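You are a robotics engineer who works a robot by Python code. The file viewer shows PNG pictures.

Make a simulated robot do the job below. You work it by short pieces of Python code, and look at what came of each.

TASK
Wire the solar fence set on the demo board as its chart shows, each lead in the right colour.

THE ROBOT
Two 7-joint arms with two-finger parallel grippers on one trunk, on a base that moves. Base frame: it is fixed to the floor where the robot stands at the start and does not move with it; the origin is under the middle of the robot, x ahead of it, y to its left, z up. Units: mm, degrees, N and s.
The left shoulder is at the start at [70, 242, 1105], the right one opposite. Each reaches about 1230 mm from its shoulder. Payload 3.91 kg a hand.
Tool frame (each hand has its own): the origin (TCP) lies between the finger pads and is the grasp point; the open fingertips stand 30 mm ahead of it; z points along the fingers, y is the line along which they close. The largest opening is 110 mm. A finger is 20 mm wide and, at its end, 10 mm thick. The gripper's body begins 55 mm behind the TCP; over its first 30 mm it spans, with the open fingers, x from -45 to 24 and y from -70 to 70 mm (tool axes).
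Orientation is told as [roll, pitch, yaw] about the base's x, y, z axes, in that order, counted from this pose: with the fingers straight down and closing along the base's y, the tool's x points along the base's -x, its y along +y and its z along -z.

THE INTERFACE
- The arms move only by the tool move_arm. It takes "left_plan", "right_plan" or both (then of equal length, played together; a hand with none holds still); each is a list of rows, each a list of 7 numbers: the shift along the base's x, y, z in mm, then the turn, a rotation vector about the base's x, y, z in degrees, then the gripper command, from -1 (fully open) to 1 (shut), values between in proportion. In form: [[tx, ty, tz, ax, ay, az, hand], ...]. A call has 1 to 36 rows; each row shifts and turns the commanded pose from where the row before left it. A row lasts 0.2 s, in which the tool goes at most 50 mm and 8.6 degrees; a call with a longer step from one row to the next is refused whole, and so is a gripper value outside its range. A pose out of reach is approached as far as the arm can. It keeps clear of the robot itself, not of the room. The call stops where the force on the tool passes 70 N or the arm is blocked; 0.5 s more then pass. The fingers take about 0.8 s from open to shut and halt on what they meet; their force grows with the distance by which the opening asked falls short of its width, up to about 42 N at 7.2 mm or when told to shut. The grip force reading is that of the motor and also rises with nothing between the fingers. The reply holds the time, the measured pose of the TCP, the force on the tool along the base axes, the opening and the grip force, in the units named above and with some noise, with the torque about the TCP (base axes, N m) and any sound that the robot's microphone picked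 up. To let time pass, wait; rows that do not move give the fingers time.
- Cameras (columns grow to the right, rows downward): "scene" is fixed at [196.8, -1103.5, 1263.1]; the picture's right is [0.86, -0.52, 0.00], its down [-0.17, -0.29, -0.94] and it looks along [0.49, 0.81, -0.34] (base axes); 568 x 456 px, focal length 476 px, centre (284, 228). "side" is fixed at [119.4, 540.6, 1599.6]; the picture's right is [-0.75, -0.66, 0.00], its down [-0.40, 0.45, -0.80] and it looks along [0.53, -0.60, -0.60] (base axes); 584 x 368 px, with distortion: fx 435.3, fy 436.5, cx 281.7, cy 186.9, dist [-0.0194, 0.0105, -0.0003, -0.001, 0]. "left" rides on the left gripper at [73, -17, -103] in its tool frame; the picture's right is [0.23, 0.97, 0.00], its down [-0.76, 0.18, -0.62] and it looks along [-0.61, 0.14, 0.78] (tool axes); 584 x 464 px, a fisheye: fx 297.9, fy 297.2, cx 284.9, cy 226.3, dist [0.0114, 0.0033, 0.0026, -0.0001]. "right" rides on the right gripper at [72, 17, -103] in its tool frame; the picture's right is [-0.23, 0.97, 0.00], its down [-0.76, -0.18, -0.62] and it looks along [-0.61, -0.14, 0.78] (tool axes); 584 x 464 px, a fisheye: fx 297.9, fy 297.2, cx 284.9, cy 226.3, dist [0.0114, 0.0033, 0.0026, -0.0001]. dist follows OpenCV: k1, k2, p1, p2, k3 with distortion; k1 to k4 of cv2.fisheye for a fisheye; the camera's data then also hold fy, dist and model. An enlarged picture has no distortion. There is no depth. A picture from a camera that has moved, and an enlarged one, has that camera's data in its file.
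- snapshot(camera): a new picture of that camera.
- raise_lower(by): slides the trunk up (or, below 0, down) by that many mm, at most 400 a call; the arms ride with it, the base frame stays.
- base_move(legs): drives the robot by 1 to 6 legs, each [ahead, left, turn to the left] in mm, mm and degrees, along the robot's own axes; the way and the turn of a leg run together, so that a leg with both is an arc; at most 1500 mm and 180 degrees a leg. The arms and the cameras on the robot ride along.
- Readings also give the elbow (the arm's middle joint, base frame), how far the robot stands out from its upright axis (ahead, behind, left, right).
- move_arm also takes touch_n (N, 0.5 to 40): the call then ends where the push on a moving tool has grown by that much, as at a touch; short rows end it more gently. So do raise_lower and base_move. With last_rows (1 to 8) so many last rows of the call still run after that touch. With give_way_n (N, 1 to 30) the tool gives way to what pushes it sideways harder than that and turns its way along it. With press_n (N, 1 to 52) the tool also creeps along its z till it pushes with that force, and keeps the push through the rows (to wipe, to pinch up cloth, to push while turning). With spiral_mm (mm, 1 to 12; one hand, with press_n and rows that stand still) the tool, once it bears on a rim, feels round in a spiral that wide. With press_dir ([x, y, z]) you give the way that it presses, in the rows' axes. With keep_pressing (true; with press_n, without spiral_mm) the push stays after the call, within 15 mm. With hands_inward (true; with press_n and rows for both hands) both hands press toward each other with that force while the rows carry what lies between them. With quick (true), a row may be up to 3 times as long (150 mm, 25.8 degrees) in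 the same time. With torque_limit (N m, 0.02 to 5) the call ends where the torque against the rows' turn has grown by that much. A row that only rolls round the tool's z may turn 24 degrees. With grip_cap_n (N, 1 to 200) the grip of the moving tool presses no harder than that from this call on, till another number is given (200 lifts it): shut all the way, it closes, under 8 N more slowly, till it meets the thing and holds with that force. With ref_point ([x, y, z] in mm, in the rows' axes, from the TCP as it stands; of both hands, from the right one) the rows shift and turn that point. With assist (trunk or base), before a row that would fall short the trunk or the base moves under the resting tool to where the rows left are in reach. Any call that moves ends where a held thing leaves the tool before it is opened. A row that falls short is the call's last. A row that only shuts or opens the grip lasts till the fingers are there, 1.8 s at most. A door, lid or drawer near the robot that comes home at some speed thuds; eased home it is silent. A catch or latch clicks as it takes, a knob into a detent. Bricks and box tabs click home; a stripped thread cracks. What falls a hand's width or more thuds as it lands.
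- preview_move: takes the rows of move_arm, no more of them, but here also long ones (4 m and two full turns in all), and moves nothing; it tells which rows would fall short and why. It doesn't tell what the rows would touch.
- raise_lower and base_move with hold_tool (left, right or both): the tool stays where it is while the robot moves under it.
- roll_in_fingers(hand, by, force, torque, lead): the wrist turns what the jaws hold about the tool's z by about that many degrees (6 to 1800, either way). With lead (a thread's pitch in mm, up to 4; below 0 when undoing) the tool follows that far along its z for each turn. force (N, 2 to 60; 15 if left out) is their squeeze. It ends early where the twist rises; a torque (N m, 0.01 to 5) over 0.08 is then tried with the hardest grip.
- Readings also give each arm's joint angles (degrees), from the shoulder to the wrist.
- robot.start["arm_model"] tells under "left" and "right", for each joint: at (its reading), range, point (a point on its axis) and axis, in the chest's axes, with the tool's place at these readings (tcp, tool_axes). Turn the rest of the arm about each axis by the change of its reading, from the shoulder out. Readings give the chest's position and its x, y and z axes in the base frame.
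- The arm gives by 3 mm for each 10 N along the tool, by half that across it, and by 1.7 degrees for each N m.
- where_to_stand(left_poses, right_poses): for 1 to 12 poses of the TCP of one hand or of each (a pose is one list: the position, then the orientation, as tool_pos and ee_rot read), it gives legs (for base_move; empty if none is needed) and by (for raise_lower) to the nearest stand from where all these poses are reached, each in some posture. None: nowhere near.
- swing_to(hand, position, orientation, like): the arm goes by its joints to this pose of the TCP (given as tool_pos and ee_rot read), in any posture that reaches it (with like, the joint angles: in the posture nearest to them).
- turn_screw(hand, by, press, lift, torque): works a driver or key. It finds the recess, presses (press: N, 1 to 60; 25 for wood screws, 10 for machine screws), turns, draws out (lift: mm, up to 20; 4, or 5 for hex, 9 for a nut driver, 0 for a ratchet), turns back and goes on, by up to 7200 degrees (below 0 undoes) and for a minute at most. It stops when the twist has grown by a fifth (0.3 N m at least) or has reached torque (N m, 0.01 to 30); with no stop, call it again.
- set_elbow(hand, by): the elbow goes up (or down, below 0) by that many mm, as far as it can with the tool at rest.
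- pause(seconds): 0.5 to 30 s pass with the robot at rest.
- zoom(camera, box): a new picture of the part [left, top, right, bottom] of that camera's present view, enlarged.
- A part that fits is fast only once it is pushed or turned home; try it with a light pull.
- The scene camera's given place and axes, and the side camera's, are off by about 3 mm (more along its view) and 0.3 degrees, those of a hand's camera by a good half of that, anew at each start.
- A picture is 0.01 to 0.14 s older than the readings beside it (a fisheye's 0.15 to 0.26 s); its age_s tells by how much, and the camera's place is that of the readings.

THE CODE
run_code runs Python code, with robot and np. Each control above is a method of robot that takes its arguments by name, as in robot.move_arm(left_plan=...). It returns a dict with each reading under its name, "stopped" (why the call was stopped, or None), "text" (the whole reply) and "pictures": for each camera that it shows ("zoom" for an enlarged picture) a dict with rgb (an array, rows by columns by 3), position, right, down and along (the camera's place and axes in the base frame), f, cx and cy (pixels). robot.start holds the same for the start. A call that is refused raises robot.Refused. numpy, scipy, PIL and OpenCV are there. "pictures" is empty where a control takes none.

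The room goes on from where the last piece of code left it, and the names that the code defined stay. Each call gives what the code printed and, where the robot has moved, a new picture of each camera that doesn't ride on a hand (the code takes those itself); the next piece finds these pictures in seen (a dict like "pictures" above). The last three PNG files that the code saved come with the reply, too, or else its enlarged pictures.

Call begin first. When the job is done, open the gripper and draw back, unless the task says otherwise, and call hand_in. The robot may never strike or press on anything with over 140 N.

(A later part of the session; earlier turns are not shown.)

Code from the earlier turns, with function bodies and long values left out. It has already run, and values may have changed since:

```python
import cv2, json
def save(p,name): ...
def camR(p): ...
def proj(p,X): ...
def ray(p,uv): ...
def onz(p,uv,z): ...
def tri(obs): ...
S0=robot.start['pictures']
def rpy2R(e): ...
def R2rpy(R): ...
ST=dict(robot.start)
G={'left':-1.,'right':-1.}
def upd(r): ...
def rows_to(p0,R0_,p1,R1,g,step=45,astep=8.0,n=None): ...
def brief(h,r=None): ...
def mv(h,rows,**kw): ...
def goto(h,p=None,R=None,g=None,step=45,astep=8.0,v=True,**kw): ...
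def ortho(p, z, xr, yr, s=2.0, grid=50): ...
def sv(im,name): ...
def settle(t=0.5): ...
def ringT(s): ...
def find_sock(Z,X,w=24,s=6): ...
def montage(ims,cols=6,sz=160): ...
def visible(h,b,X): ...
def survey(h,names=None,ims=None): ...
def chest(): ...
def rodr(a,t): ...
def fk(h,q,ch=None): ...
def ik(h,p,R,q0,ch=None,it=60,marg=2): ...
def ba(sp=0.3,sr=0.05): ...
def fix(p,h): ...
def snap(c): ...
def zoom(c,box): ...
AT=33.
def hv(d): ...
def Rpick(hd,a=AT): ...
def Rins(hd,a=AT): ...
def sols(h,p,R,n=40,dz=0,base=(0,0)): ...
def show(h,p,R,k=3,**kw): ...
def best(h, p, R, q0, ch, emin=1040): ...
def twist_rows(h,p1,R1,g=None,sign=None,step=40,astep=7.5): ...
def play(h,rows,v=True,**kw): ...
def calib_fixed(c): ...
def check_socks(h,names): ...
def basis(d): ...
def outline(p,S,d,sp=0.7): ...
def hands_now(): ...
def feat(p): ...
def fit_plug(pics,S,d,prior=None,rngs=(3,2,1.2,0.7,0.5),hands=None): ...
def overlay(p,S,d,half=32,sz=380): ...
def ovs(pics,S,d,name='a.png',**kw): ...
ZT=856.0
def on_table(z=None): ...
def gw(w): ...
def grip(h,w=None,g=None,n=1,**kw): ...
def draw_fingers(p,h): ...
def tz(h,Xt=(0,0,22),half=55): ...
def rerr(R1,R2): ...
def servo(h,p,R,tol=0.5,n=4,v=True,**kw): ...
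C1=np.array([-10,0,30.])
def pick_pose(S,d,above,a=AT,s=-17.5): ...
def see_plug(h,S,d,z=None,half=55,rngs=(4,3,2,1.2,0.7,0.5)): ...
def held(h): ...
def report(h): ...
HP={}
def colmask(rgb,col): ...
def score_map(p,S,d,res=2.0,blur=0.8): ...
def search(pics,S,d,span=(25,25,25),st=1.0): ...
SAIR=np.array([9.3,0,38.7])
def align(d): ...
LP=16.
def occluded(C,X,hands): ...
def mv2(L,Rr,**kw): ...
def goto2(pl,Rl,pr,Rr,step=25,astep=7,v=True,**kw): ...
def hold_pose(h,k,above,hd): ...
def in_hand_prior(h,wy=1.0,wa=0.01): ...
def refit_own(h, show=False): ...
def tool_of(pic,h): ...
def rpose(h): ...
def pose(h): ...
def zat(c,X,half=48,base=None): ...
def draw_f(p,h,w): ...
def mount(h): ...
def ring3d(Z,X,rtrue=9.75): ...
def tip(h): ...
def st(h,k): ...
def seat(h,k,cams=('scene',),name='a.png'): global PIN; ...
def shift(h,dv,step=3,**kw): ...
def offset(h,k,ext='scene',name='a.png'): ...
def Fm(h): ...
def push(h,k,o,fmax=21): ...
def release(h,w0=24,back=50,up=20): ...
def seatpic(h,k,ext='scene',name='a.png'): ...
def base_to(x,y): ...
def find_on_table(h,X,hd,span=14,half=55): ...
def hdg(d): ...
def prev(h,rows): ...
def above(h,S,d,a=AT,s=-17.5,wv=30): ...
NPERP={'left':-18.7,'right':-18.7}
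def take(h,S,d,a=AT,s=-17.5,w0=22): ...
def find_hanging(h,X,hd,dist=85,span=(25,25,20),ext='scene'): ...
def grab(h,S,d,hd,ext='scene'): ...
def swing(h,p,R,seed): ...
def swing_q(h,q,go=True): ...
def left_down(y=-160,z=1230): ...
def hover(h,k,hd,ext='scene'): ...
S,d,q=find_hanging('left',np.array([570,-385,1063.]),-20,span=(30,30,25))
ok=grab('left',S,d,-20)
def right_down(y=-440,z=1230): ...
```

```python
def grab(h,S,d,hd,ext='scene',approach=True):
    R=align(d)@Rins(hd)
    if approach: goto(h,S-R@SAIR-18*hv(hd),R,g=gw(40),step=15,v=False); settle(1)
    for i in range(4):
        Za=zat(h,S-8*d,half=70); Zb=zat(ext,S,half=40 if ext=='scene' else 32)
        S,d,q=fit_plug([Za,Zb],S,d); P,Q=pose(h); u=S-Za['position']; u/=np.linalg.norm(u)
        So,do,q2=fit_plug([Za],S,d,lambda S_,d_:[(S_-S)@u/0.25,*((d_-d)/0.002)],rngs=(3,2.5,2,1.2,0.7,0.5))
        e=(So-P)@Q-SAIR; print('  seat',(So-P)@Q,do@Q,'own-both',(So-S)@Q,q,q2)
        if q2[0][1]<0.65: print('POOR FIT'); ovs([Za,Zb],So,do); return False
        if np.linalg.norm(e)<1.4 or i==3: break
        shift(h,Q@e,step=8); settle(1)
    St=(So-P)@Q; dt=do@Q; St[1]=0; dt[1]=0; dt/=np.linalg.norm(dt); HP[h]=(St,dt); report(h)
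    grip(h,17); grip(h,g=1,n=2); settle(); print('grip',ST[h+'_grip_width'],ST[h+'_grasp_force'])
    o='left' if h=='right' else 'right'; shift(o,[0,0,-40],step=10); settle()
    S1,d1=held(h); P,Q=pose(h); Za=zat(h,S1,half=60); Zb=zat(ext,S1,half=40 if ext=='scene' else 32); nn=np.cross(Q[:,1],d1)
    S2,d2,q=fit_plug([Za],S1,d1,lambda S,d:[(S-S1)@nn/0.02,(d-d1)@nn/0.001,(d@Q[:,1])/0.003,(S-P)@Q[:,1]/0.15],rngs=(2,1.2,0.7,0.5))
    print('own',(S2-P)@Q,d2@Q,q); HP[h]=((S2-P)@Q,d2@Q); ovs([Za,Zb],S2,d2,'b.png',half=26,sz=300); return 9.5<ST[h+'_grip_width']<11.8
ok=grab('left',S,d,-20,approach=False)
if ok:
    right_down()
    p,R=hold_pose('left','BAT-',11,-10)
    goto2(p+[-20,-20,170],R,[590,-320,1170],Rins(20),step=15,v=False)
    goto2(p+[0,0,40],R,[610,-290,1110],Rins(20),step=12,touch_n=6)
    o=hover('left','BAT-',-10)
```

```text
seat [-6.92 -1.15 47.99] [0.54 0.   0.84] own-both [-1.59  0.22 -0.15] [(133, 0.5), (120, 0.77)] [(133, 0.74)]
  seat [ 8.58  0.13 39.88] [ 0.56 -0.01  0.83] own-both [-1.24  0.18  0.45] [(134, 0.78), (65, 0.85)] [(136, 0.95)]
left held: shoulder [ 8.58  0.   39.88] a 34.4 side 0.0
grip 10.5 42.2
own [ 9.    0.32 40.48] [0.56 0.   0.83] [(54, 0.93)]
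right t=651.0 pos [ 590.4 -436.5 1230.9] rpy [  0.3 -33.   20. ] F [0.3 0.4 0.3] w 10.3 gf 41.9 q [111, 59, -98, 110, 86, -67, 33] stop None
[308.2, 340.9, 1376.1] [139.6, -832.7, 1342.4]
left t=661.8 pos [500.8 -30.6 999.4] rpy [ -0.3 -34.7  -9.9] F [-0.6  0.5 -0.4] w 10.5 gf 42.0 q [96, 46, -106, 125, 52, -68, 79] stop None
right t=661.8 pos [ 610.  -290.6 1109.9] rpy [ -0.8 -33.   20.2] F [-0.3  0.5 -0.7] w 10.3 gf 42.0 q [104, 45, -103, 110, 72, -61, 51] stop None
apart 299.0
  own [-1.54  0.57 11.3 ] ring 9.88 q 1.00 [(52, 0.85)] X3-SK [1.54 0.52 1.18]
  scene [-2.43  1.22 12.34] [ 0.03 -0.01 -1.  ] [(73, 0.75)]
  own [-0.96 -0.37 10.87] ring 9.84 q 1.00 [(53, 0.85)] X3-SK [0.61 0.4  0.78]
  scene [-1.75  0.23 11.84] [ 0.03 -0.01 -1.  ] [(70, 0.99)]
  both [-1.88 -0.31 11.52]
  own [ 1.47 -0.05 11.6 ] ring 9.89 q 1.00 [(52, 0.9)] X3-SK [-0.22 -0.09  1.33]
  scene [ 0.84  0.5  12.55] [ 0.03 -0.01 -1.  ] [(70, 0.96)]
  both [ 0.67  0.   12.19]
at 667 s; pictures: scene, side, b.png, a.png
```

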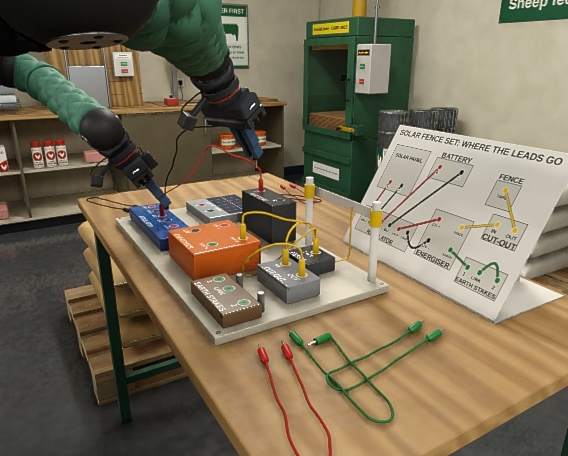

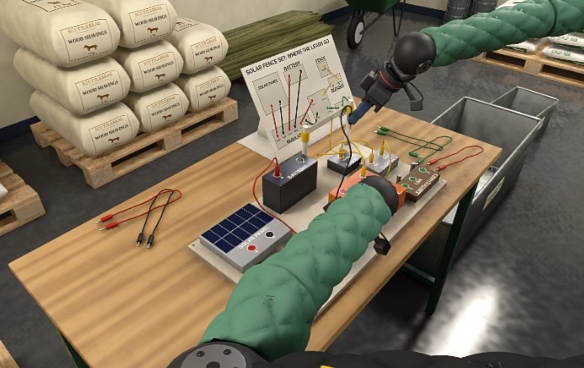

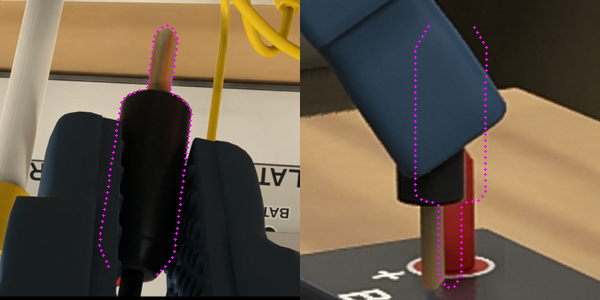

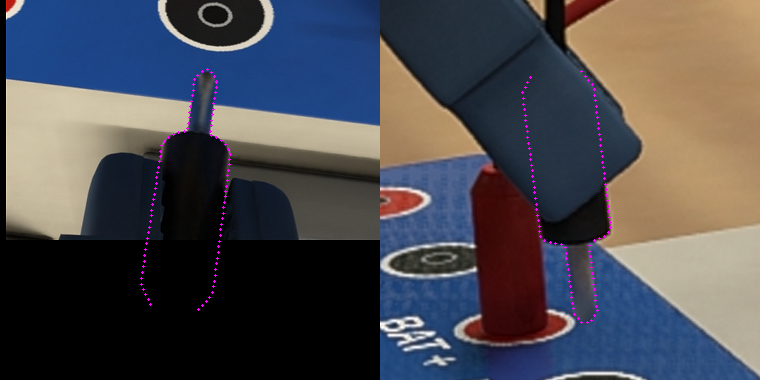

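```python
def retilt(h,a,dn=0):
    St,dt=HP[h]; T=St+LP*dt; a=np.radians(a); d2=np.array([np.sin(a),0,np.cos(a)]); u=mount(h)[0]-T; u/=np.linalg.norm(u); HP[h]=(T+dn*u-LP*d2,d2); report(h)
retilt('left',32.8,1.0)
o=hover('left','BAT-',-10)
if o is not None and np.hypot(*o[:2])<0.9:
    ok=push('left','BAT-',o); print(ok)
    if ok:
        release('left',w0=22); seatpic('left','BAT-',name='b.png')
```

```text
left held: shoulder [ 9.69  0.23 39.3 ] a 32.8 side 0.0
  own [0.06 0.6  9.17] ring 9.66 q 1.00 [(52, 0.96)] X3-SK [-0.13 -0.96 -1.25]
  scene [-0.12  0.69  9.27] [ 0.  0. -1.] [(60, 0.97)]
  both [-0.11  0.61  9.28]
  own [ 0.59 -0.35  8.91] ring 9.75 q 1.00 [(52, 0.92)] X3-SK [-0.59 -0.26 -0.26]
  scene [ 0.53 -0.25  9.19] [-0.  0. -1.] [(64, 0.91)]
  both [ 0.45 -0.34  9.04]
  own [0.05 0.65 9.51] ring 9.76 q 1.00 [(52, 0.96)] X3-SK [ 1.77 -0.45 -0.15]
  scene [0.06 0.7  9.71] [-0.  0. -1.] [(69, 0.93)]
  both [-0.01  0.65  9.59]
  depth 3.5 [0.72 1.5  1.54] None
  depth 5.4 [0.27 0.01 3.03] None
  depth 8.4 [ 0.24 -0.93  2.8 ] None
  depth 10.7 [-2.49  0.8   6.5 ] None
  depth 12.1 [ 0.27  0.13 10.93] None
  depth 16.5 [-0.22  0.86  8.16] None
  depth 15.9 [ 0.    1.68 15.6 ] None
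  depth 16.0 [-2.63  3.55 21.11] None
  eased: depth 16.4 [0.94 1.97 1.13]
True
released None [-0.2   0.02  0.21]
at 689 s; pictures: scene, side, a.png, b.png
```

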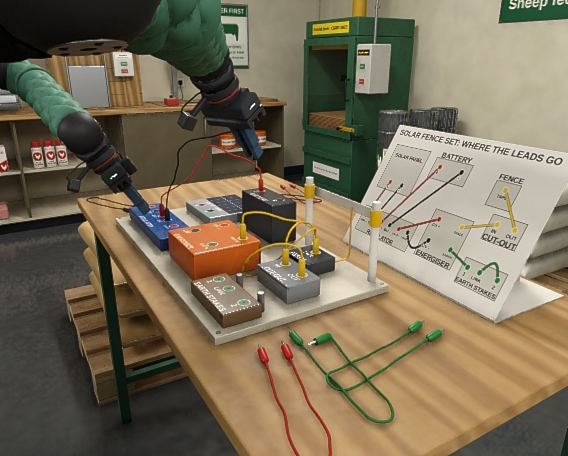

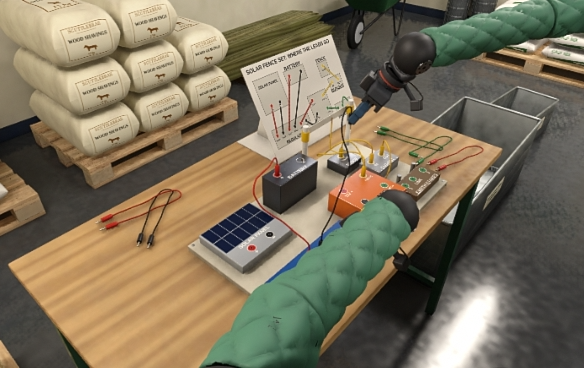

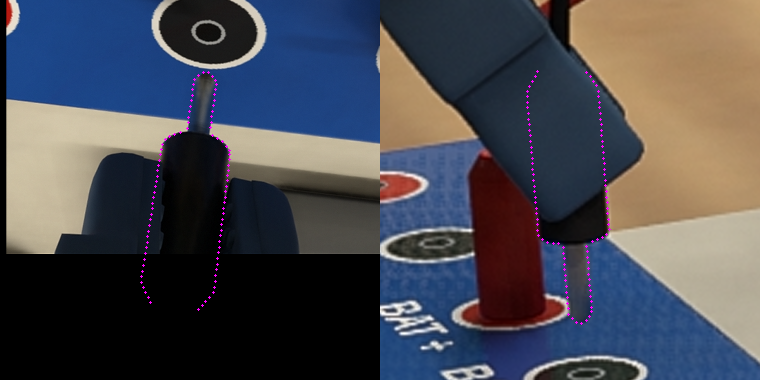

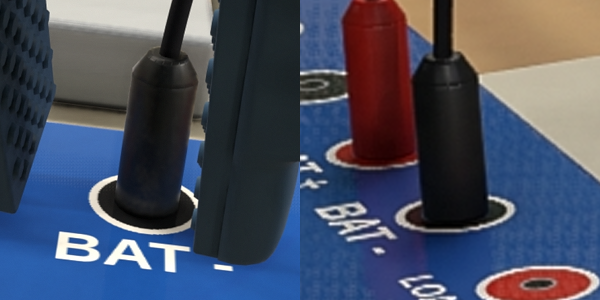

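```python
goto('left',[420,0,1100],Rins(-10),step=15,v=False,touch_n=6); print(ST['stopped'])
goto('left',[450,300,1150],Rins(-15),v=False)
p,R=hold_pose('right','B-',11,25); goto('right',p+[0,0,50],R,step=15)
o=hover('right','B-',25)
if o is not None and np.hypot(*o[:2])<0.9:
    ok=push('right','B-',o); print(ok); sv(zoom('side',[220,80,400,290]),'c.png')
```

```text
None
right t=701.2 pos [ 708.5 -220.7 1071.4] rpy [  0.4 -33.3  24.6] F [ 0.9 -0.5  0. ] w 10.3 gf 42.1 q [99, 35, -102, 94, 75, -55, 41] stop None
  own [-0.88 -0.55 12.32] ring 9.73 q 1.00 [(40, 0.72)] X3-SK [ 0.71 -0.01 -0.43]
  scene [-1.79 -0.7  12.25] [-0.04 -0.01 -1.  ] [(58, 0.98)]
  both [-1.33 -0.64 12.5 ]
  own [ 0.3   0.42 11.73] ring 9.83 q 1.00 [(40, 0.75)] X3-SK [0.74 0.5  0.68]
  scene [-0.65  0.23 11.63] [-0.05 -0.02 -1.  ] [(62, 0.94)]
  both [-0.15  0.32 11.91]
  depth 5.9 [0.19 2.39 2.08] None
  depth 5.8 [2.51 1.56 4.  ] None
  depth 9.7 [2.59 1.06 4.13] None
  depth 11.9 [1.49 1.5  7.9 ] None
  depth 13.2 [ 1.79  1.18 10.52] None
  depth 16.8 [-0.49  1.82  8.98] None
  depth 17.2 [-0.34  2.24 12.97] None
  depth 17.1 [-0.61  1.48 19.4 ] None
  depth 18.1 [-1.29  1.23 22.96] None
  eased: depth 17.0 [-0.67  2.51  7.31]
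True
at 721 s; pictures: scene, side, a.png, c.png
```

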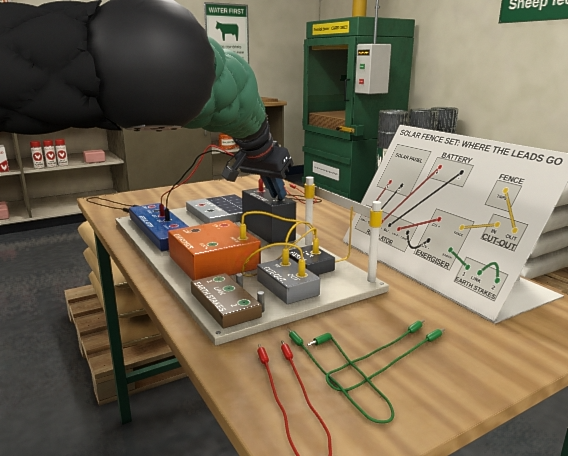

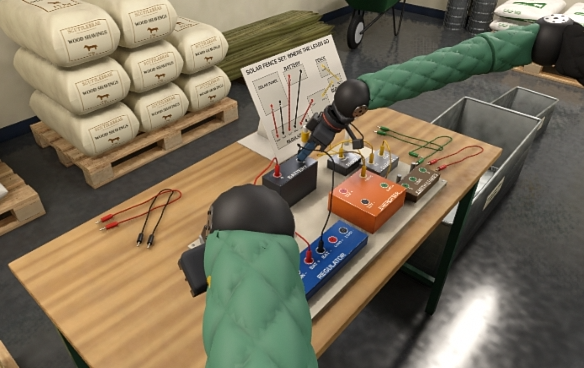

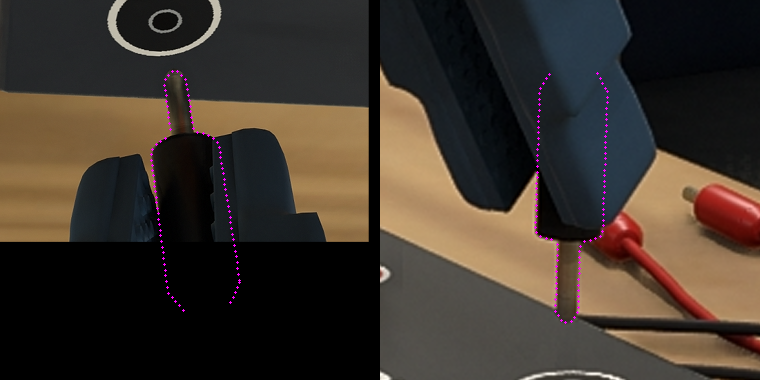

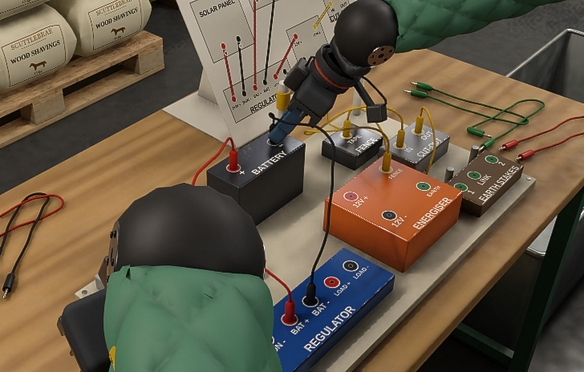

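```python
release('right',back=45,up=22); seatpic('right','B-')
goto('right',[630,-320,1090],Rins(25),step=12,v=False,touch_n=6); print(ST['stopped'])
goto('right',[480,-600,1180],Rins(15))
sv(zoom('side',[180,120,460,330]),'b.png')
```

```text
released None [ 0.03 -0.49  0.07]
None
right t=734.0 pos [ 477.1 -600.9 1179.6] rpy [ -0.1 -32.9  14.6] F [-0.4  0.8  0.8] w 24.5 gf 0.1 q [108, 80, -97, 120, 83, -68, 28] stop None
at 734 s; pictures: scene, side, a.png, b.png
```

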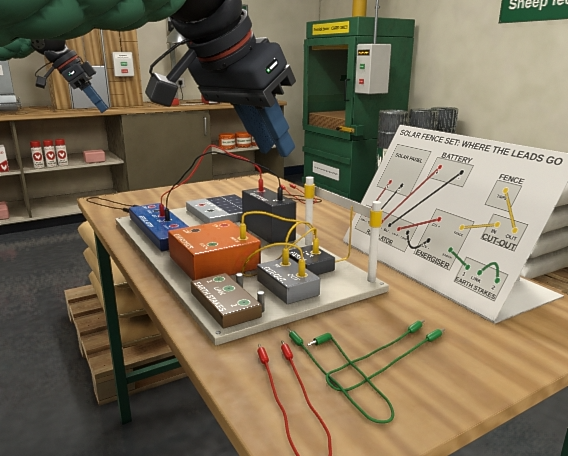

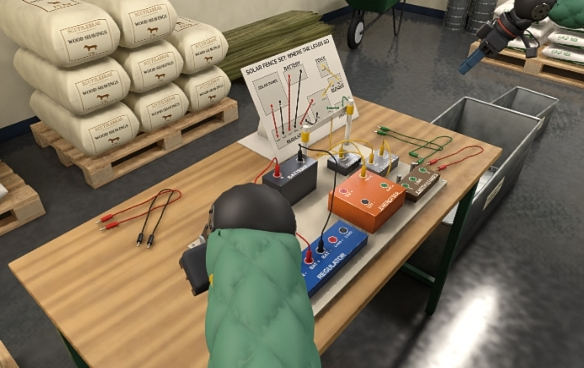

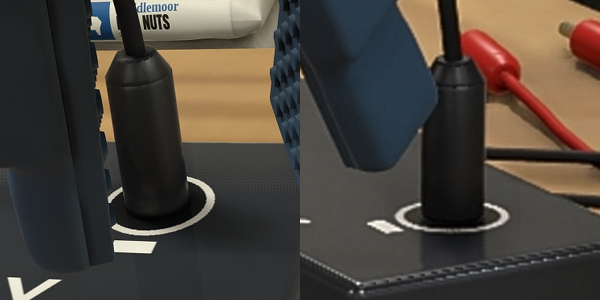

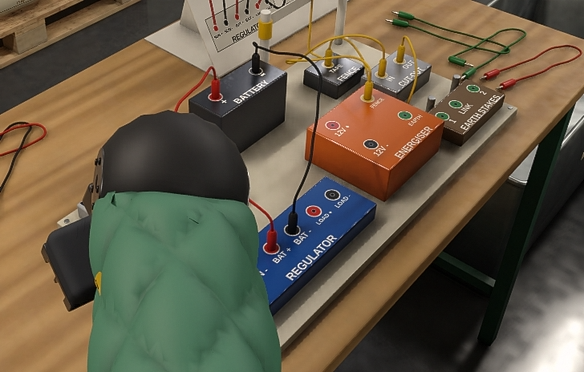

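```python
print('red apex',tri([(S0['scene'],(212,146)),(S0['side'],(254,190))]))
play('left',twist_rows('left',[470,300,1130],Rpick(-20,40),sign=1,g=gw(50))); print(ST['left_elbow'])
upd(robot.set_elbow(hand='left',by=-200)); brief('left'); print(ST['left_elbow'])
S=np.array([516,208,ZT]); d=hv(-62)
p,R=pick_pose(S,d,70); rows=rows_to(*pose('left'),p,R,gw(50),20)
if prev('left',rows+rows_to(p,R,p-[0,0,70],R,gw(50),20)):
    play('left',rows); settle(1); print(ST['left_elbow'])
    S,d,Zp=find_on_table('left',S,-62,span=12); ovs([Zp],S,d,'b.png',sz=300)
```

```text
red apex (array([ 657.07,   27.48, 1042.73]), [4.7, 5.6])
left t=739.4 pos [ 468.4  300.8 1126.3] rpy [  0.4  49.9 160. ] F [ 0.2 -0.8 -0.8] w 50.5 gf 0.1 q [96, 88, -95, 126, 71, -44, -153] stop None
[-88.2, 634.2, 1242.2]
left t=744.4 pos [ 469.   300.5 1126.6] rpy [  0.3  49.8 159.9] F [ 0.  -1.1  0.6] w 50.5 gf 0.1 q [14, 66, 1, 126, 66, -68, -164] stop None
[-60.0, 591.6, 1037.6]
PREVIEW left hand would fall short: row 3, 4, 5, 6, 7, 8, 9, 10 (row 3: joint 7 at its end (1 is at the shoulder); short by 6.0 mm and 1.0 degrees; another posture of the arm reaches the last pose; with assist the robot looks for a place from which the rows are in reach)
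at 744 s; pictures: scene, side
```

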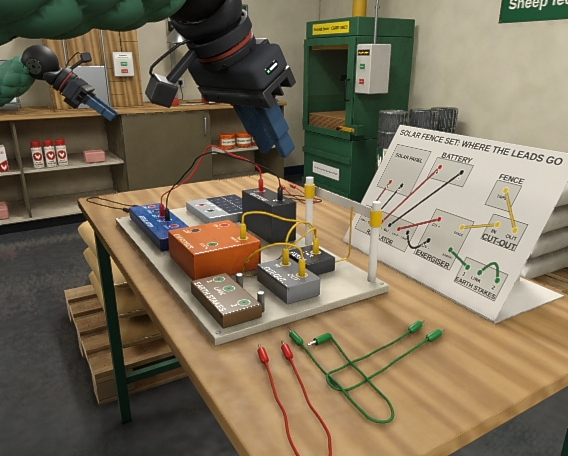

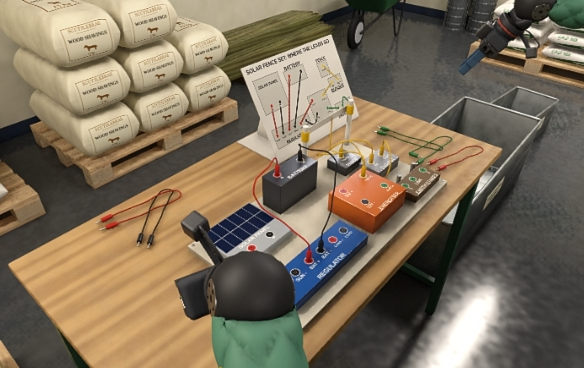

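```python
p,R=pick_pose(S,d,0)
def show2(h,p,R,base=(0,0),dz=0,emin=1000):
    s=[x for x in sols(h,p,R,n=60,dz=dz,base=base) if x[2][2]>emin and x[1][5]<0 and abs(x[1][4])<130]; s.sort(key=lambda t:t[2][2]); print(base,dz)
    for m,q,e in s[::max(1,len(s)//4)]: print('   m%.0f'%m,np.round(q).astype(int).tolist(),np.round(e))
for b in ((0,0),(0,200),(0,300),(80,250)): show2('left',p,R,b)
```

```text
(0, 0) 0
   m39 [39, 72, -58, 105, 120, -35, 119] [ -10.  602. 1097.]
   m5 [92, -18, 122, 105, -57, -110, 27] [ 373.  -43. 1239.]
   m8 [97, -15, 128, 105, -62, -105, 24] [ 378.  -16. 1278.]
   m5 [107, -5, 142, 105, -73, -91, 18] [ 375.   72. 1368.]
   m2 [109, -2, 145, 105, -76, -87, 17] [ 371.   96. 1386.]
   m2 [-57, 145, -4, 105, -107, -45, 18] [ 243.  408. 1444.]
(0, 200) 0
   m15 [48, 60, -69, 113, 85, -29, 157] [  87.  746. 1046.]
   m13 [70, 61, -95, 113, 90, -17, 159] [ 125.  752. 1132.]
   m19 [95, 56, -128, 113, 129, -2, 128] [ 179.  728. 1245.]
   m2 [-64, 145, 18, 113, -86, -26, -1] [ 270.  597. 1404.]
   m2 [-64, 145, 18, 113, -86, -26, -1] [ 270.  597. 1404.]
(0, 300) 0
   m2 [72, 52, -97, 114, 62, -18, -170] [ 191.  802. 1119.]
   m2 [72, 52, -97, 114, 62, -18, -170] [ 191.  802. 1120.]
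   m6 [75, 52, -102, 114, 59, -16, -166] [ 199.  799. 1139.]
   m18 [96, 45, -129, 114, -8, -7, -88] [ 251.  761. 1256.]
   m5 [105, 38, -142, 114, -54, -13, -35] [ 281.  714. 1325.]
(80, 250) 0
   m2 [65, 62, -93, 123, 57, -19, -170] [ 192.  805. 1112.]
   m2 [65, 62, -93, 123, 57, -19, -170] [ 193.  805. 1113.]
   m21 [80, 60, -112, 123, 42, -13, -150] [ 225.  797. 1174.]
   m21 [84, 59, -116, 123, 35, -12, -142] [ 234.  793. 1191.]
   m10 [101, 52, -137, 123, -27, -11, -74] [ 282.  758. 1276.]
   m3 [105, 49, -144, 123, -44, -13, -54] [ 300.  737. 1308.]
at 744 s; pictures: none, as the robot has not moved
```

```python
upd(robot.set_elbow(hand='left',by=130))
rows=twist_rows('left',[470,300,1130],Rins(-40,45),sign=-1); print(len(rows),prev('left',rows)); play('left',rows)
rows=twist_rows('left',[480,290,1080],Rpick(-62,40),sign=-1); print(len(rows))
if prev('left',rows):
    play('left',rows); print(ST['left_elbow'])
    p,R=pick_pose(S,d,70); rows=rows_to(*pose('left'),p,R,gw(50),20)
    if prev('left',rows+rows_to(p,R,p-[0,0,70],R,gw(50),20)):
        play('left',rows); settle(1); print(ST['left_elbow'])
        S,d,Zp=find_on_table('left',S,-62,span=12); ovs([Zp],S,d,'b.png',sz=300)
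```

```text
23 True
left t=751.6 pos [ 468.2  300.  1127.9] rpy [  0.1 -45.1 -40. ] F [-0.3  0.   0. ] w 50.5 gf 0.1 q [21, 74, -8, 120, 89, -64, -7] stop None
23
left t=756.6 pos [ 480.4  291.6 1076.3] rpy [  0.3  50.1 118.7] F [-1.   0.1  0. ] w 50.5 gf 0.0 q [23, 72, -15, 112, 107, -63, 142] stop None
[-42.4, 607.3, 1087.7]
left t=758.5 pos [496.4 237.3 944.7] rpy [ -0.1  56.9 117.6] F [ 0.4 -0.4  0.2] w 50.5 gf 0.1 q [16, 63, -18, 110, 103, -53, 134] stop None
[-42.2, 572.9, 996.9]
plug [521.96 223.6  856.  ] hd -64.5 score 0.35 [(138, 0.32)]
at 760 s; pictures: scene, side, b.png
```

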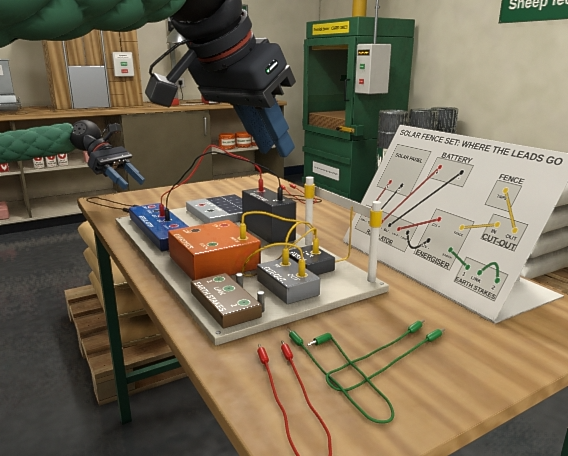

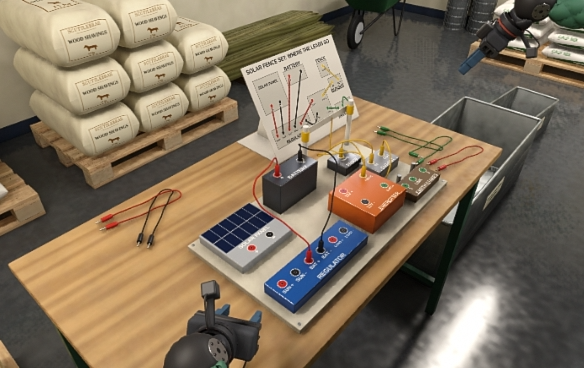

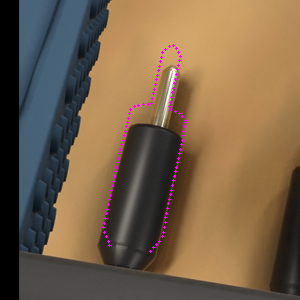

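```python
upd(robot.set_elbow(hand='left',by=100)); settle(); brief('left')
S,d,Zp=find_on_table('left',S-4.5*d,-64,span=8)
S,d,Zp=above('left',S,d); ovs([Zp],S,d,'b.png',sz=300); print(ST['left_elbow'])
```

```text
left t=761.5 pos [495.5 238.5 945. ] rpy [ -0.1  56.9 117.5] F [-0.3  0.1 -0.8] w 50.5 gf 0.1 q [32, 73, -42, 110, 114, -41, 128] stop None
plug [515.32 228.9  856.  ] hd -65.6 score 0.54 [(125, 0.86)]
left t=764.2 pos [500.8 260.9 893.8] rpy [  0.   56.9 114.4] F [-0.6 -0.2  0. ] w 30.2 gf 0.1 q [28, 71, -41, 105, 119, -44, 118] stop None
plug [519.67 225.75 856.  ] hd -67.0 [(133, 0.6)]
[-27.6, 597.7, 1072.3]
at 765 s; pictures: scene, side, b.png
```

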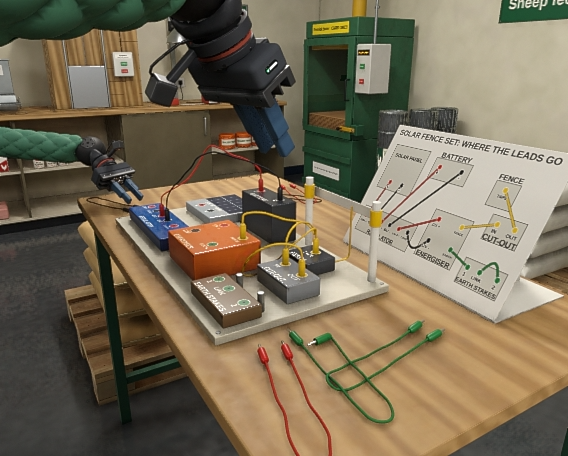

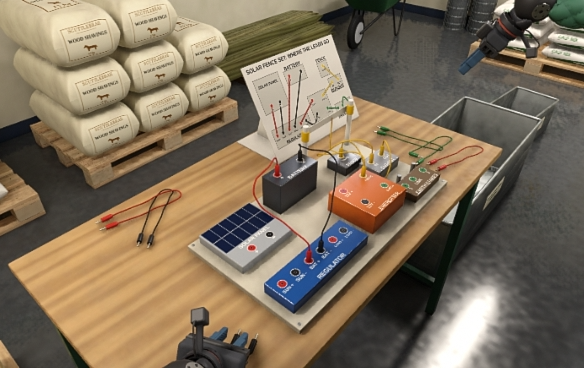

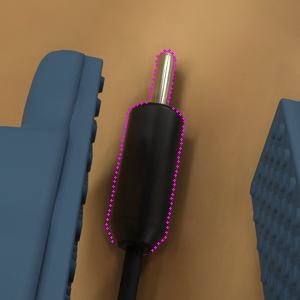

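```python
settle(1); Zp=zat('left',S-8*d,half=65)
S1,d1,q=fit_plug([Zp],S,d,lambda S,d:[d[2]/0.002],rngs=(3,2,1.2,0.7,0.5,0.5)); print(S1,hdg(d1),q)
S2,d2,q=fit_plug([Zp],S,d,on_table(),rngs=(3,2,1.2,0.7,0.5)); print(S2,hdg(d2),q)
print(pose('left')[0],rpose('left')[0])
Zs=zat('side',S,half=32); Zc=zat('scene',S,half=40)
sv(np.concatenate([overlay(Zp,S1,d1,32,300),overlay(Zs,S1,d1,32,300),overlay(Zc,S1,d1,32,300)],1),'b.png')
```

```text
[521.07 220.8  847.34] -65.84844824898947 [(134, 0.88)]
[519.75 225.76 856.  ] -66.95889741789783 [(133, 0.61)]
[501.49 260.36 894.38] [500.7 260.7 893.9]
at 766 s; pictures: scene, side, b.png
```

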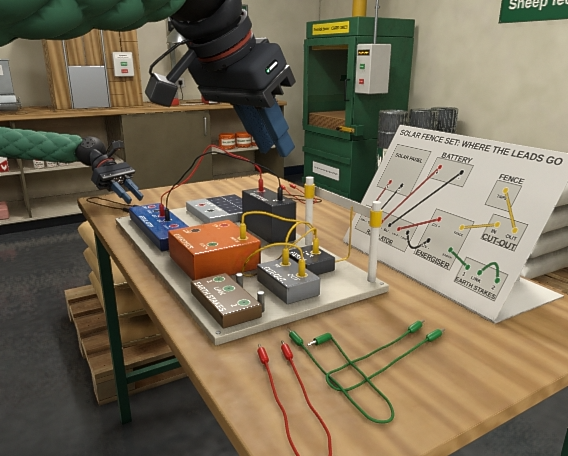

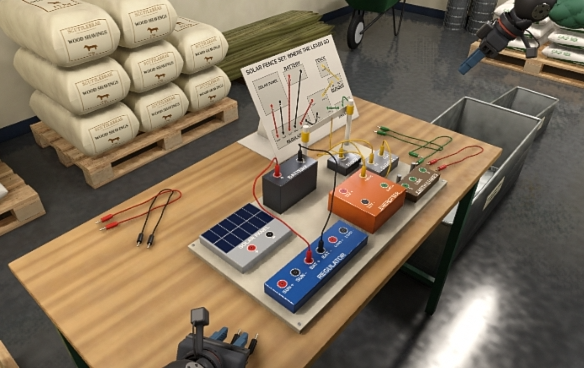

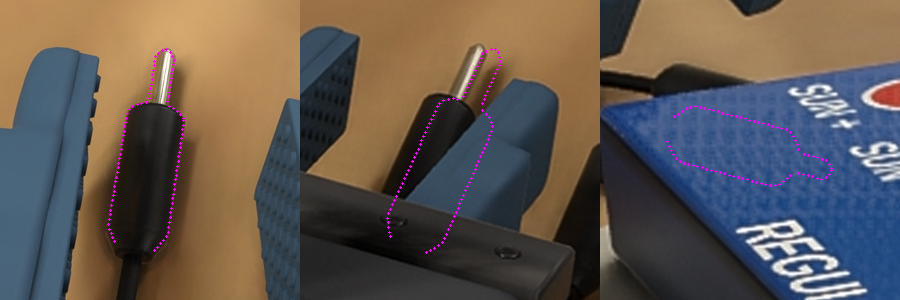

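```python
def take(h,S,d,a=AT,s=-17.5,w0=22,zsafe=None):
    S=np.array(S,float); p,R=pick_pose(S,d,5,a,s); P0,R0_=pose(h); grip(h,w0)
    if zsafe is not None: p[2]+=zsafe-S[2]
    mv(h,rows_to(P0,R0_,p,R,G[h],5),touch_n=4)
    if ST['stopped']: print('early touch',ST['stopped']); brief(h); return False
    for i in range(3):
        r=shift(h,[0,0,-18 if i==0 else -8],step=1,touch_n=2.5); s_=r['stopped']; settle(); P,Q=pose(h); c=P+Q@C1; print('touch',bool(s_),'C1',c,Fm(h))
        if not s_: return False
        u=mount(h)[0]; Cc=P+Q@u; z=c[2]+6; Sg=Cc+(S-Cc)*(z-Cc[2])/(S[2]-Cc[2]); Zp=zat(h,Sg-8*d,half=65)
        Sg,sc=search([Zp],Sg,d,(6,6,0)); S,d,q=fit_plug([Zp],Sg,d,on_table(z)); Sf,df,qf=fit_plug([Zp],S,d,lambda S,d:[d[2]/0.002],rngs=(1.5,1,0.7,0.5))
        e=S+s*d-c; e[2]=0; print('  plug',S,q,'by size dz %.1f'%(Sf[2]-z),'err',e,'dh %.1f'%(hdg(d)-hdg(Q[:,2]))); ovs([Zp],S,d,'b.png',sz=300)
        if q[0][1]<0.6: print('POOR'); return False
        if np.linalg.norm(e)<1.6: break
        shift(h,[0,0,3]); shift(h,e)
    shift(h,[0,0,0.7+max(Fm(h)[2],0)*0.35]); grip(h,g=1,n=2); settle(); print('grip',ST[h+'_grip_width'],ST[h+'_grasp_force'],Fm(h))
    if not 9.5<ST[h+'_grip_width']<11.8: return False
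    ar=np.radians(a); dt=np.array([np.sin(ar),0,np.cos(ar)]); n=np.array([np.cos(ar),0,-np.sin(ar)])
    HP[h]=(C1+(NPERP[h]+24.74)*n+(e@d-s)*dt,dt)
    shift(h,[0,0,40],step=8); settle()
    S1,d1=held(h); P,Q=pose(h); Za=zat(h,S1,half=60); nn=Q@n
    S2,d2,q=fit_plug([Za],S1,d1,lambda S,d:[(S-S1)@nn/0.02,(d-d1)@nn/0.001,(d@Q[:,1])/0.003,(S-P)@Q[:,1]/0.15],rngs=(3,2,1.2,0.7,0.5))
    print('own',(S2-P)@Q,d2@Q,q); HP[h]=((S2-P)@Q,d2@Q); ovs([Za],S2,d2,half=26,sz=300); return True
ok=take('left',(S1+S2)/2,d1,zsafe=856); print(ok)
```

```text
touch True C1 [513.71 241.29 850.27] [0.46 0.86 1.88]
  plug [521.14 227.11 856.26] [(132, 0.73)] by size dz -3.1 err [0.42 1.86 0.  ] dh -0.7
touch True C1 [512.88 243.11 849.96] [1.36 0.83 2.76]
  plug [519.9  226.89 855.95] [(133, 0.83)] by size dz -3.0 err [ 0.   -0.18  0.  ] dh -0.7
grip 10.4 42.1 [ 0.05 -0.19 -0.11]
own [ 3.61  0.04 41.7 ] [0.54 0.   0.84] [(42, 0.98)]
True
at 778 s; pictures: scene, side, b.png, a.png
```

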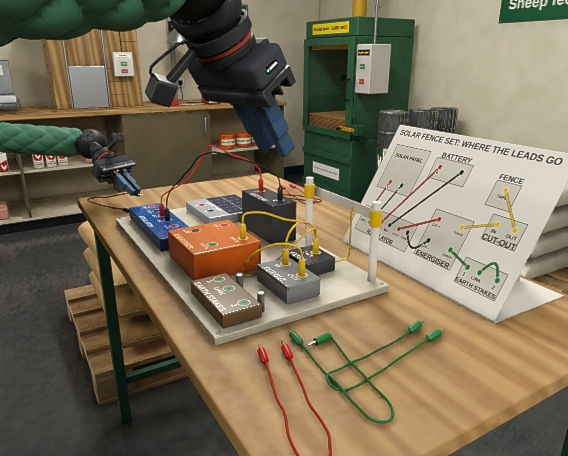

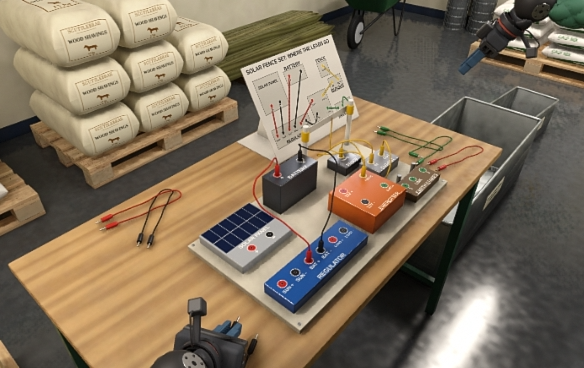

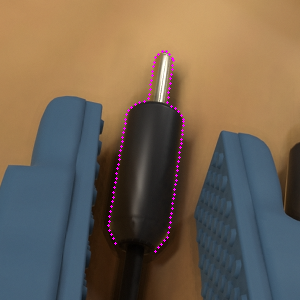

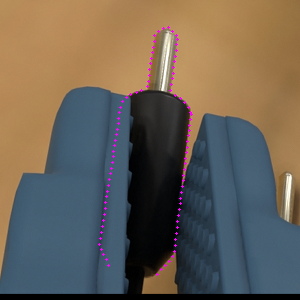

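```python
goto('left',[480,300,1100],Rpick(-62,40),step=15,v=False)
upd(robot.set_elbow(hand='left',by=200)); print(ST['left_elbow'])
rows=rows_to(*pose('left'),[560,280,1345],Rpick(-62,80),1,12)
if prev('left',rows):
    play('left',rows); print(ST['left_elbow'])
    rows=twist_rows('left',[560,280,1345],Rpick(-10,80),sign=1,astep=8.3); print(len(rows))
    if prev('left',rows):
        play('left',rows[:len(rows)//2],v=False); sv(zoom('scene',[40,0,280,220]),'a.png'); play('left',rows[len(rows)//2:])
        goto('left',[640,200,1560],Rpick(-15,20),step=15); print(ST['left_elbow'])
```

```text
[-48.4, 627.5, 1298.0]
left t=792.8 pos [ 557.9  277.6 1342.3] rpy [ -0.2   9.9 117.7] F [-0.7  0.3 -1.1] w 10.5 gf 41.7 q [136, 57, -122, 93, 119, -88, 149] stop None
[91.6, 531.4, 1458.1]
38
left t=804.5 pos [ 556.9  277.7 1342.5] rpy [  0.2   9.8 170.4] F [-0.3 -0.6  0. ] w 10.5 gf 42.0 q [122, 60, -100, 96, 103, -96, -153] stop None
left t=809.8 pos [ 638.9  197.2 1560.8] rpy [ -1.1  70.  163.9] F [-0.6  0.4 -0.6] w 10.5 gf 41.8 q [123, 59, -90, 98, 76, -53, -146] stop None
[115.6, 537.3, 1409.1]
at 810 s; pictures: scene, side, a.png
```

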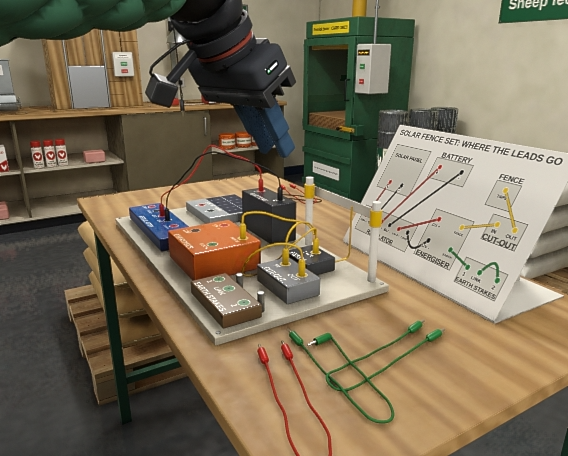

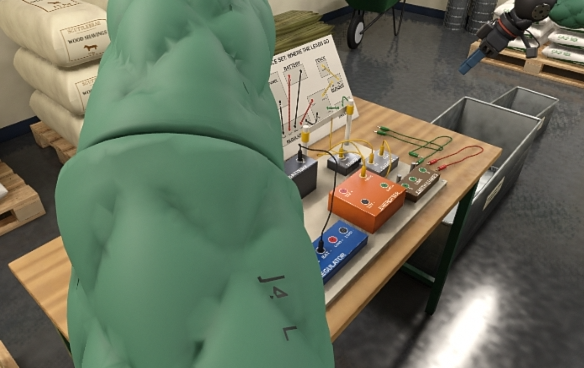

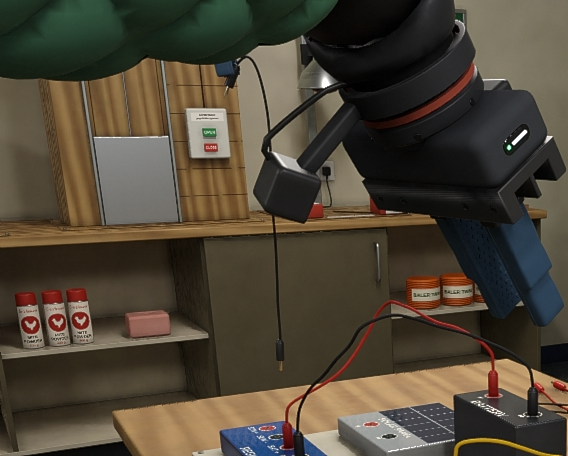

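```python
goto('left',[625,100,1565],Rpick(-15,20),step=10,v=False)
goto('right',[480,-200,1220],Rins(20),v=False)
S,d,q=find_hanging('right',np.array([605,105,1137.]),20,span=(30,30,25)); print(ST['right_elbow'],ST['right_joint angles'])
```

```text
hanging [ 626.01   96.03 1127.53] [ 0.   -0.01 -1.  ] score 0.42 [(135, 0.7), (155, 0.83)]
[364.5, -464.7, 1384.7] [106.4, 11.6, -96.7, 103.4, 72.3, -73.2, 76.1]
at 823 s; pictures: scene, side, b.png
```

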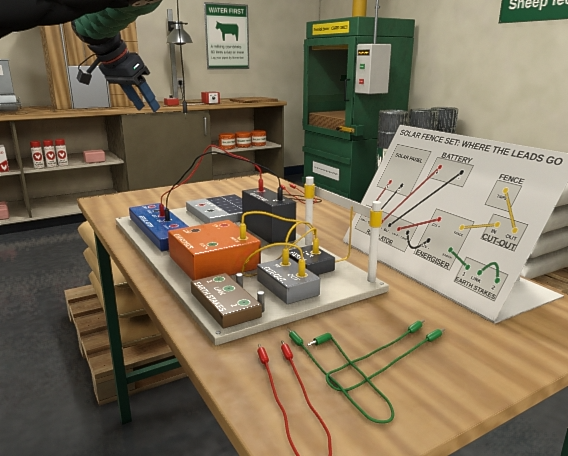

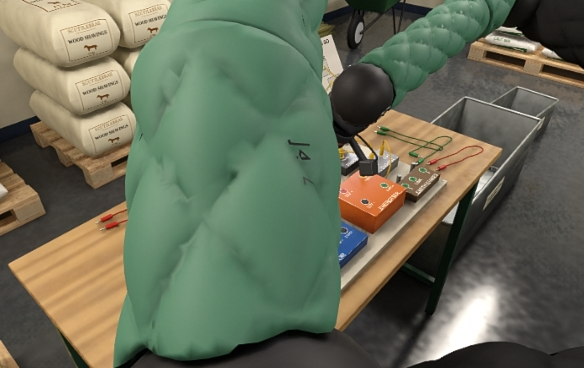

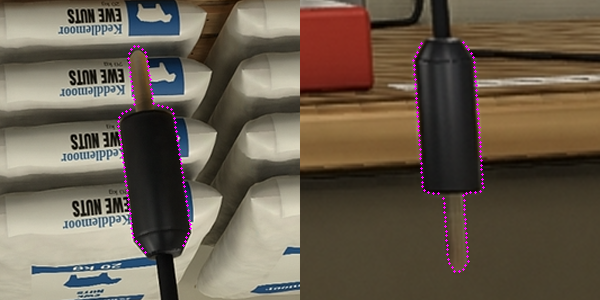

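```python
ok=grab('right',S,d,20)
if ok:
    left_down(y=270,z=1220)
    p,R=hold_pose('right','SUN-',11,8)
    goto2([640,280,1170],Rins(-40),p+[-25,10,150],R,step=15,v=False)
    goto2([650,275,1090],Rins(-40),p+[-5,0,40],R,step=12,touch_n=6); print(ST['left_elbow'],ST['right_elbow'])
    o=hover('right','SUN-',8)
```

```text
seat [-6.7   0.58 47.93] [0.53 0.   0.85] own-both [-0.02 -0.01  0.22] [(132, 0.89), (65, 0.65)] [(132, 0.91)]
  seat [ 8.11 -0.63 38.58] [0.54 0.   0.84] own-both [-0.19 -0.05  0.25] [(133, 0.89), (108, 0.69)] [(133, 0.89)]
right held: shoulder [ 8.11  0.   38.58] a 32.7 side 0.0
grip 10.1 42.3
own [ 8.46 -0.14 39.13] [0.54 0.   0.84] [(46, 1.0)]
left t=843.2 pos [ 599.9  267.6 1220.2] rpy [  0.5 -32.9 -20. ] F [ 0.8  0.  -1.2] w 10.5 gf 42.4 q [107, 67, -94, 106, 87, -68, 21] stop None
[83.5, 579.8, 1298.8] [353.3, -525.1, 1376.9]
left t=853.2 pos [ 649.7  275.9 1087. ] rpy [ -0.1 -33.1 -40.1] F [-0.3  0.6 -0.8] w 10.5 gf 42.0 q [94, 65, -94, 96, 97, -57, -10] stop None
right t=853.2 pos [501.9  50.5 998.9] rpy [ -0.3 -32.4   7.8] F [-0.1 -0.4 -0.1] w 10.7 gf 42.0 q [96, 10, -105, 105, 58, -75, 95] stop None
apart 285.0
[116.5, 570.6, 1261.0] [379.1, -449.2, 1295.0]
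  own [-0.01  0.66  9.79] ring 9.77 q 1.00 [(46, 1.0)] X3-SK [-0.03  0.74 -0.01]
  scene [-1.21  1.21 10.79] [-0.01 -0.   -1.  ] [(67, 0.96)]
  both [-1.18  0.69 10.59]
  own [0.75 0.09 9.37] ring 9.76 q 1.00 [(46, 1.0)] X3-SK [ 0.1   1.98 -0.11]
  scene [-0.43  0.65 10.37] [-0.01 -0.   -1.  ] [(67, 0.99)]
  both [-0.41  0.12 10.17]
at 857 s; pictures: scene, side, b.png, a.png
```

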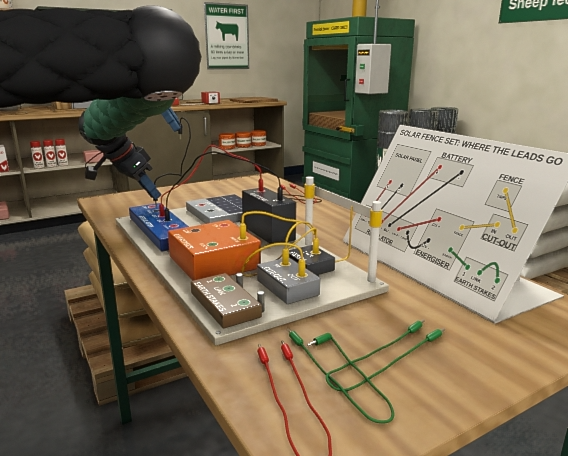

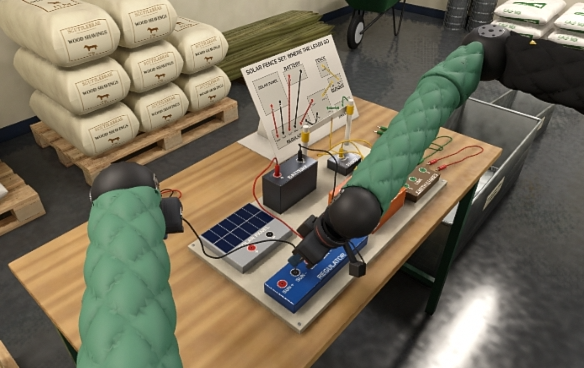

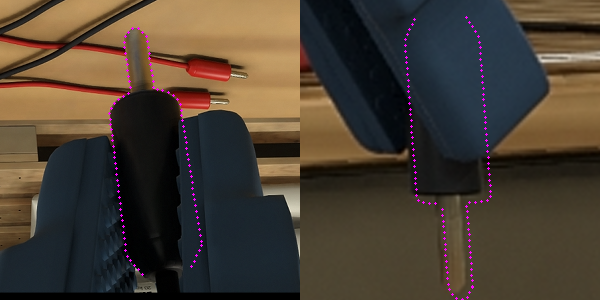

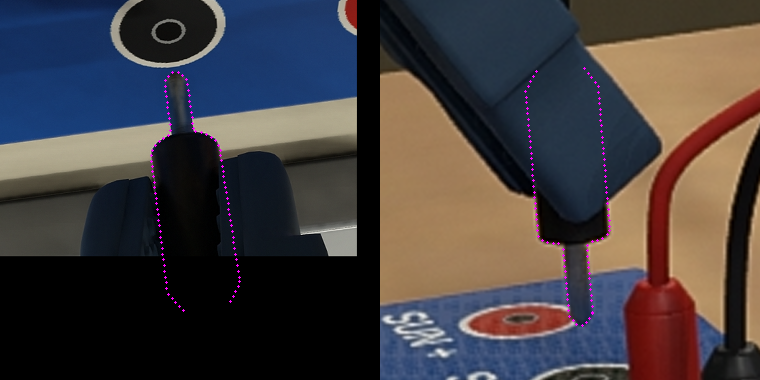

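```python
ok=push('right','SUN-',o); print(ok)
if ok:
    release('right',w0=22); seatpic('right','SUN-',name='b.png')
    goto('right',[410,20,1100],Rins(8),step=15,v=False,touch_n=5); print(ST['stopped'])
    goto('right',[400,-250,1170],Rins(15),v=False); goto('right',[400,-720,1200],Rins(15),v=False)
    p,R=hold_pose('left','SOL-',11,-60)
    goto('left',p+[0,110,70],R,step=15,v=False); goto('left',p+[0,40,25],R,step=10,touch_n=5); settle()
    sv(snap('left')['rgb'][::-1,::-1],'a.png'); sv(zoom('scene',[110,110,290,255]),'c.png')
```

```text
depth 3.6 [2.52 0.35 1.2 ] None
  depth 6.1 [2.84 0.46 3.65] None
  depth 9.2 [2.39 0.49 2.5 ] None
  depth 10.9 [2.21 0.41 5.23] None
  depth 12.4 [ 1.66 -0.69  9.32] None
  depth 16.5 [ 1.96 -0.29  8.05] None
  depth 16.6 [-1.87 -2.38 13.32] None
  depth 15.9 [-1.83 -2.99 21.36] None
  eased: depth 16.4 [1.57 0.14 3.46]
True
released None [0.08 0.3  0.02]
None
left t=898.0 pos [633.1  58.1 977.3] rpy [  0.2 -33.  -60.1] F [0.1 0.2 0.2] w 10.5 gf 42.5 q [87, 52, -96, 99, 95, -49, -15] stop None
at 899 s; pictures: scene, side, b.png, a.png, c.png
```

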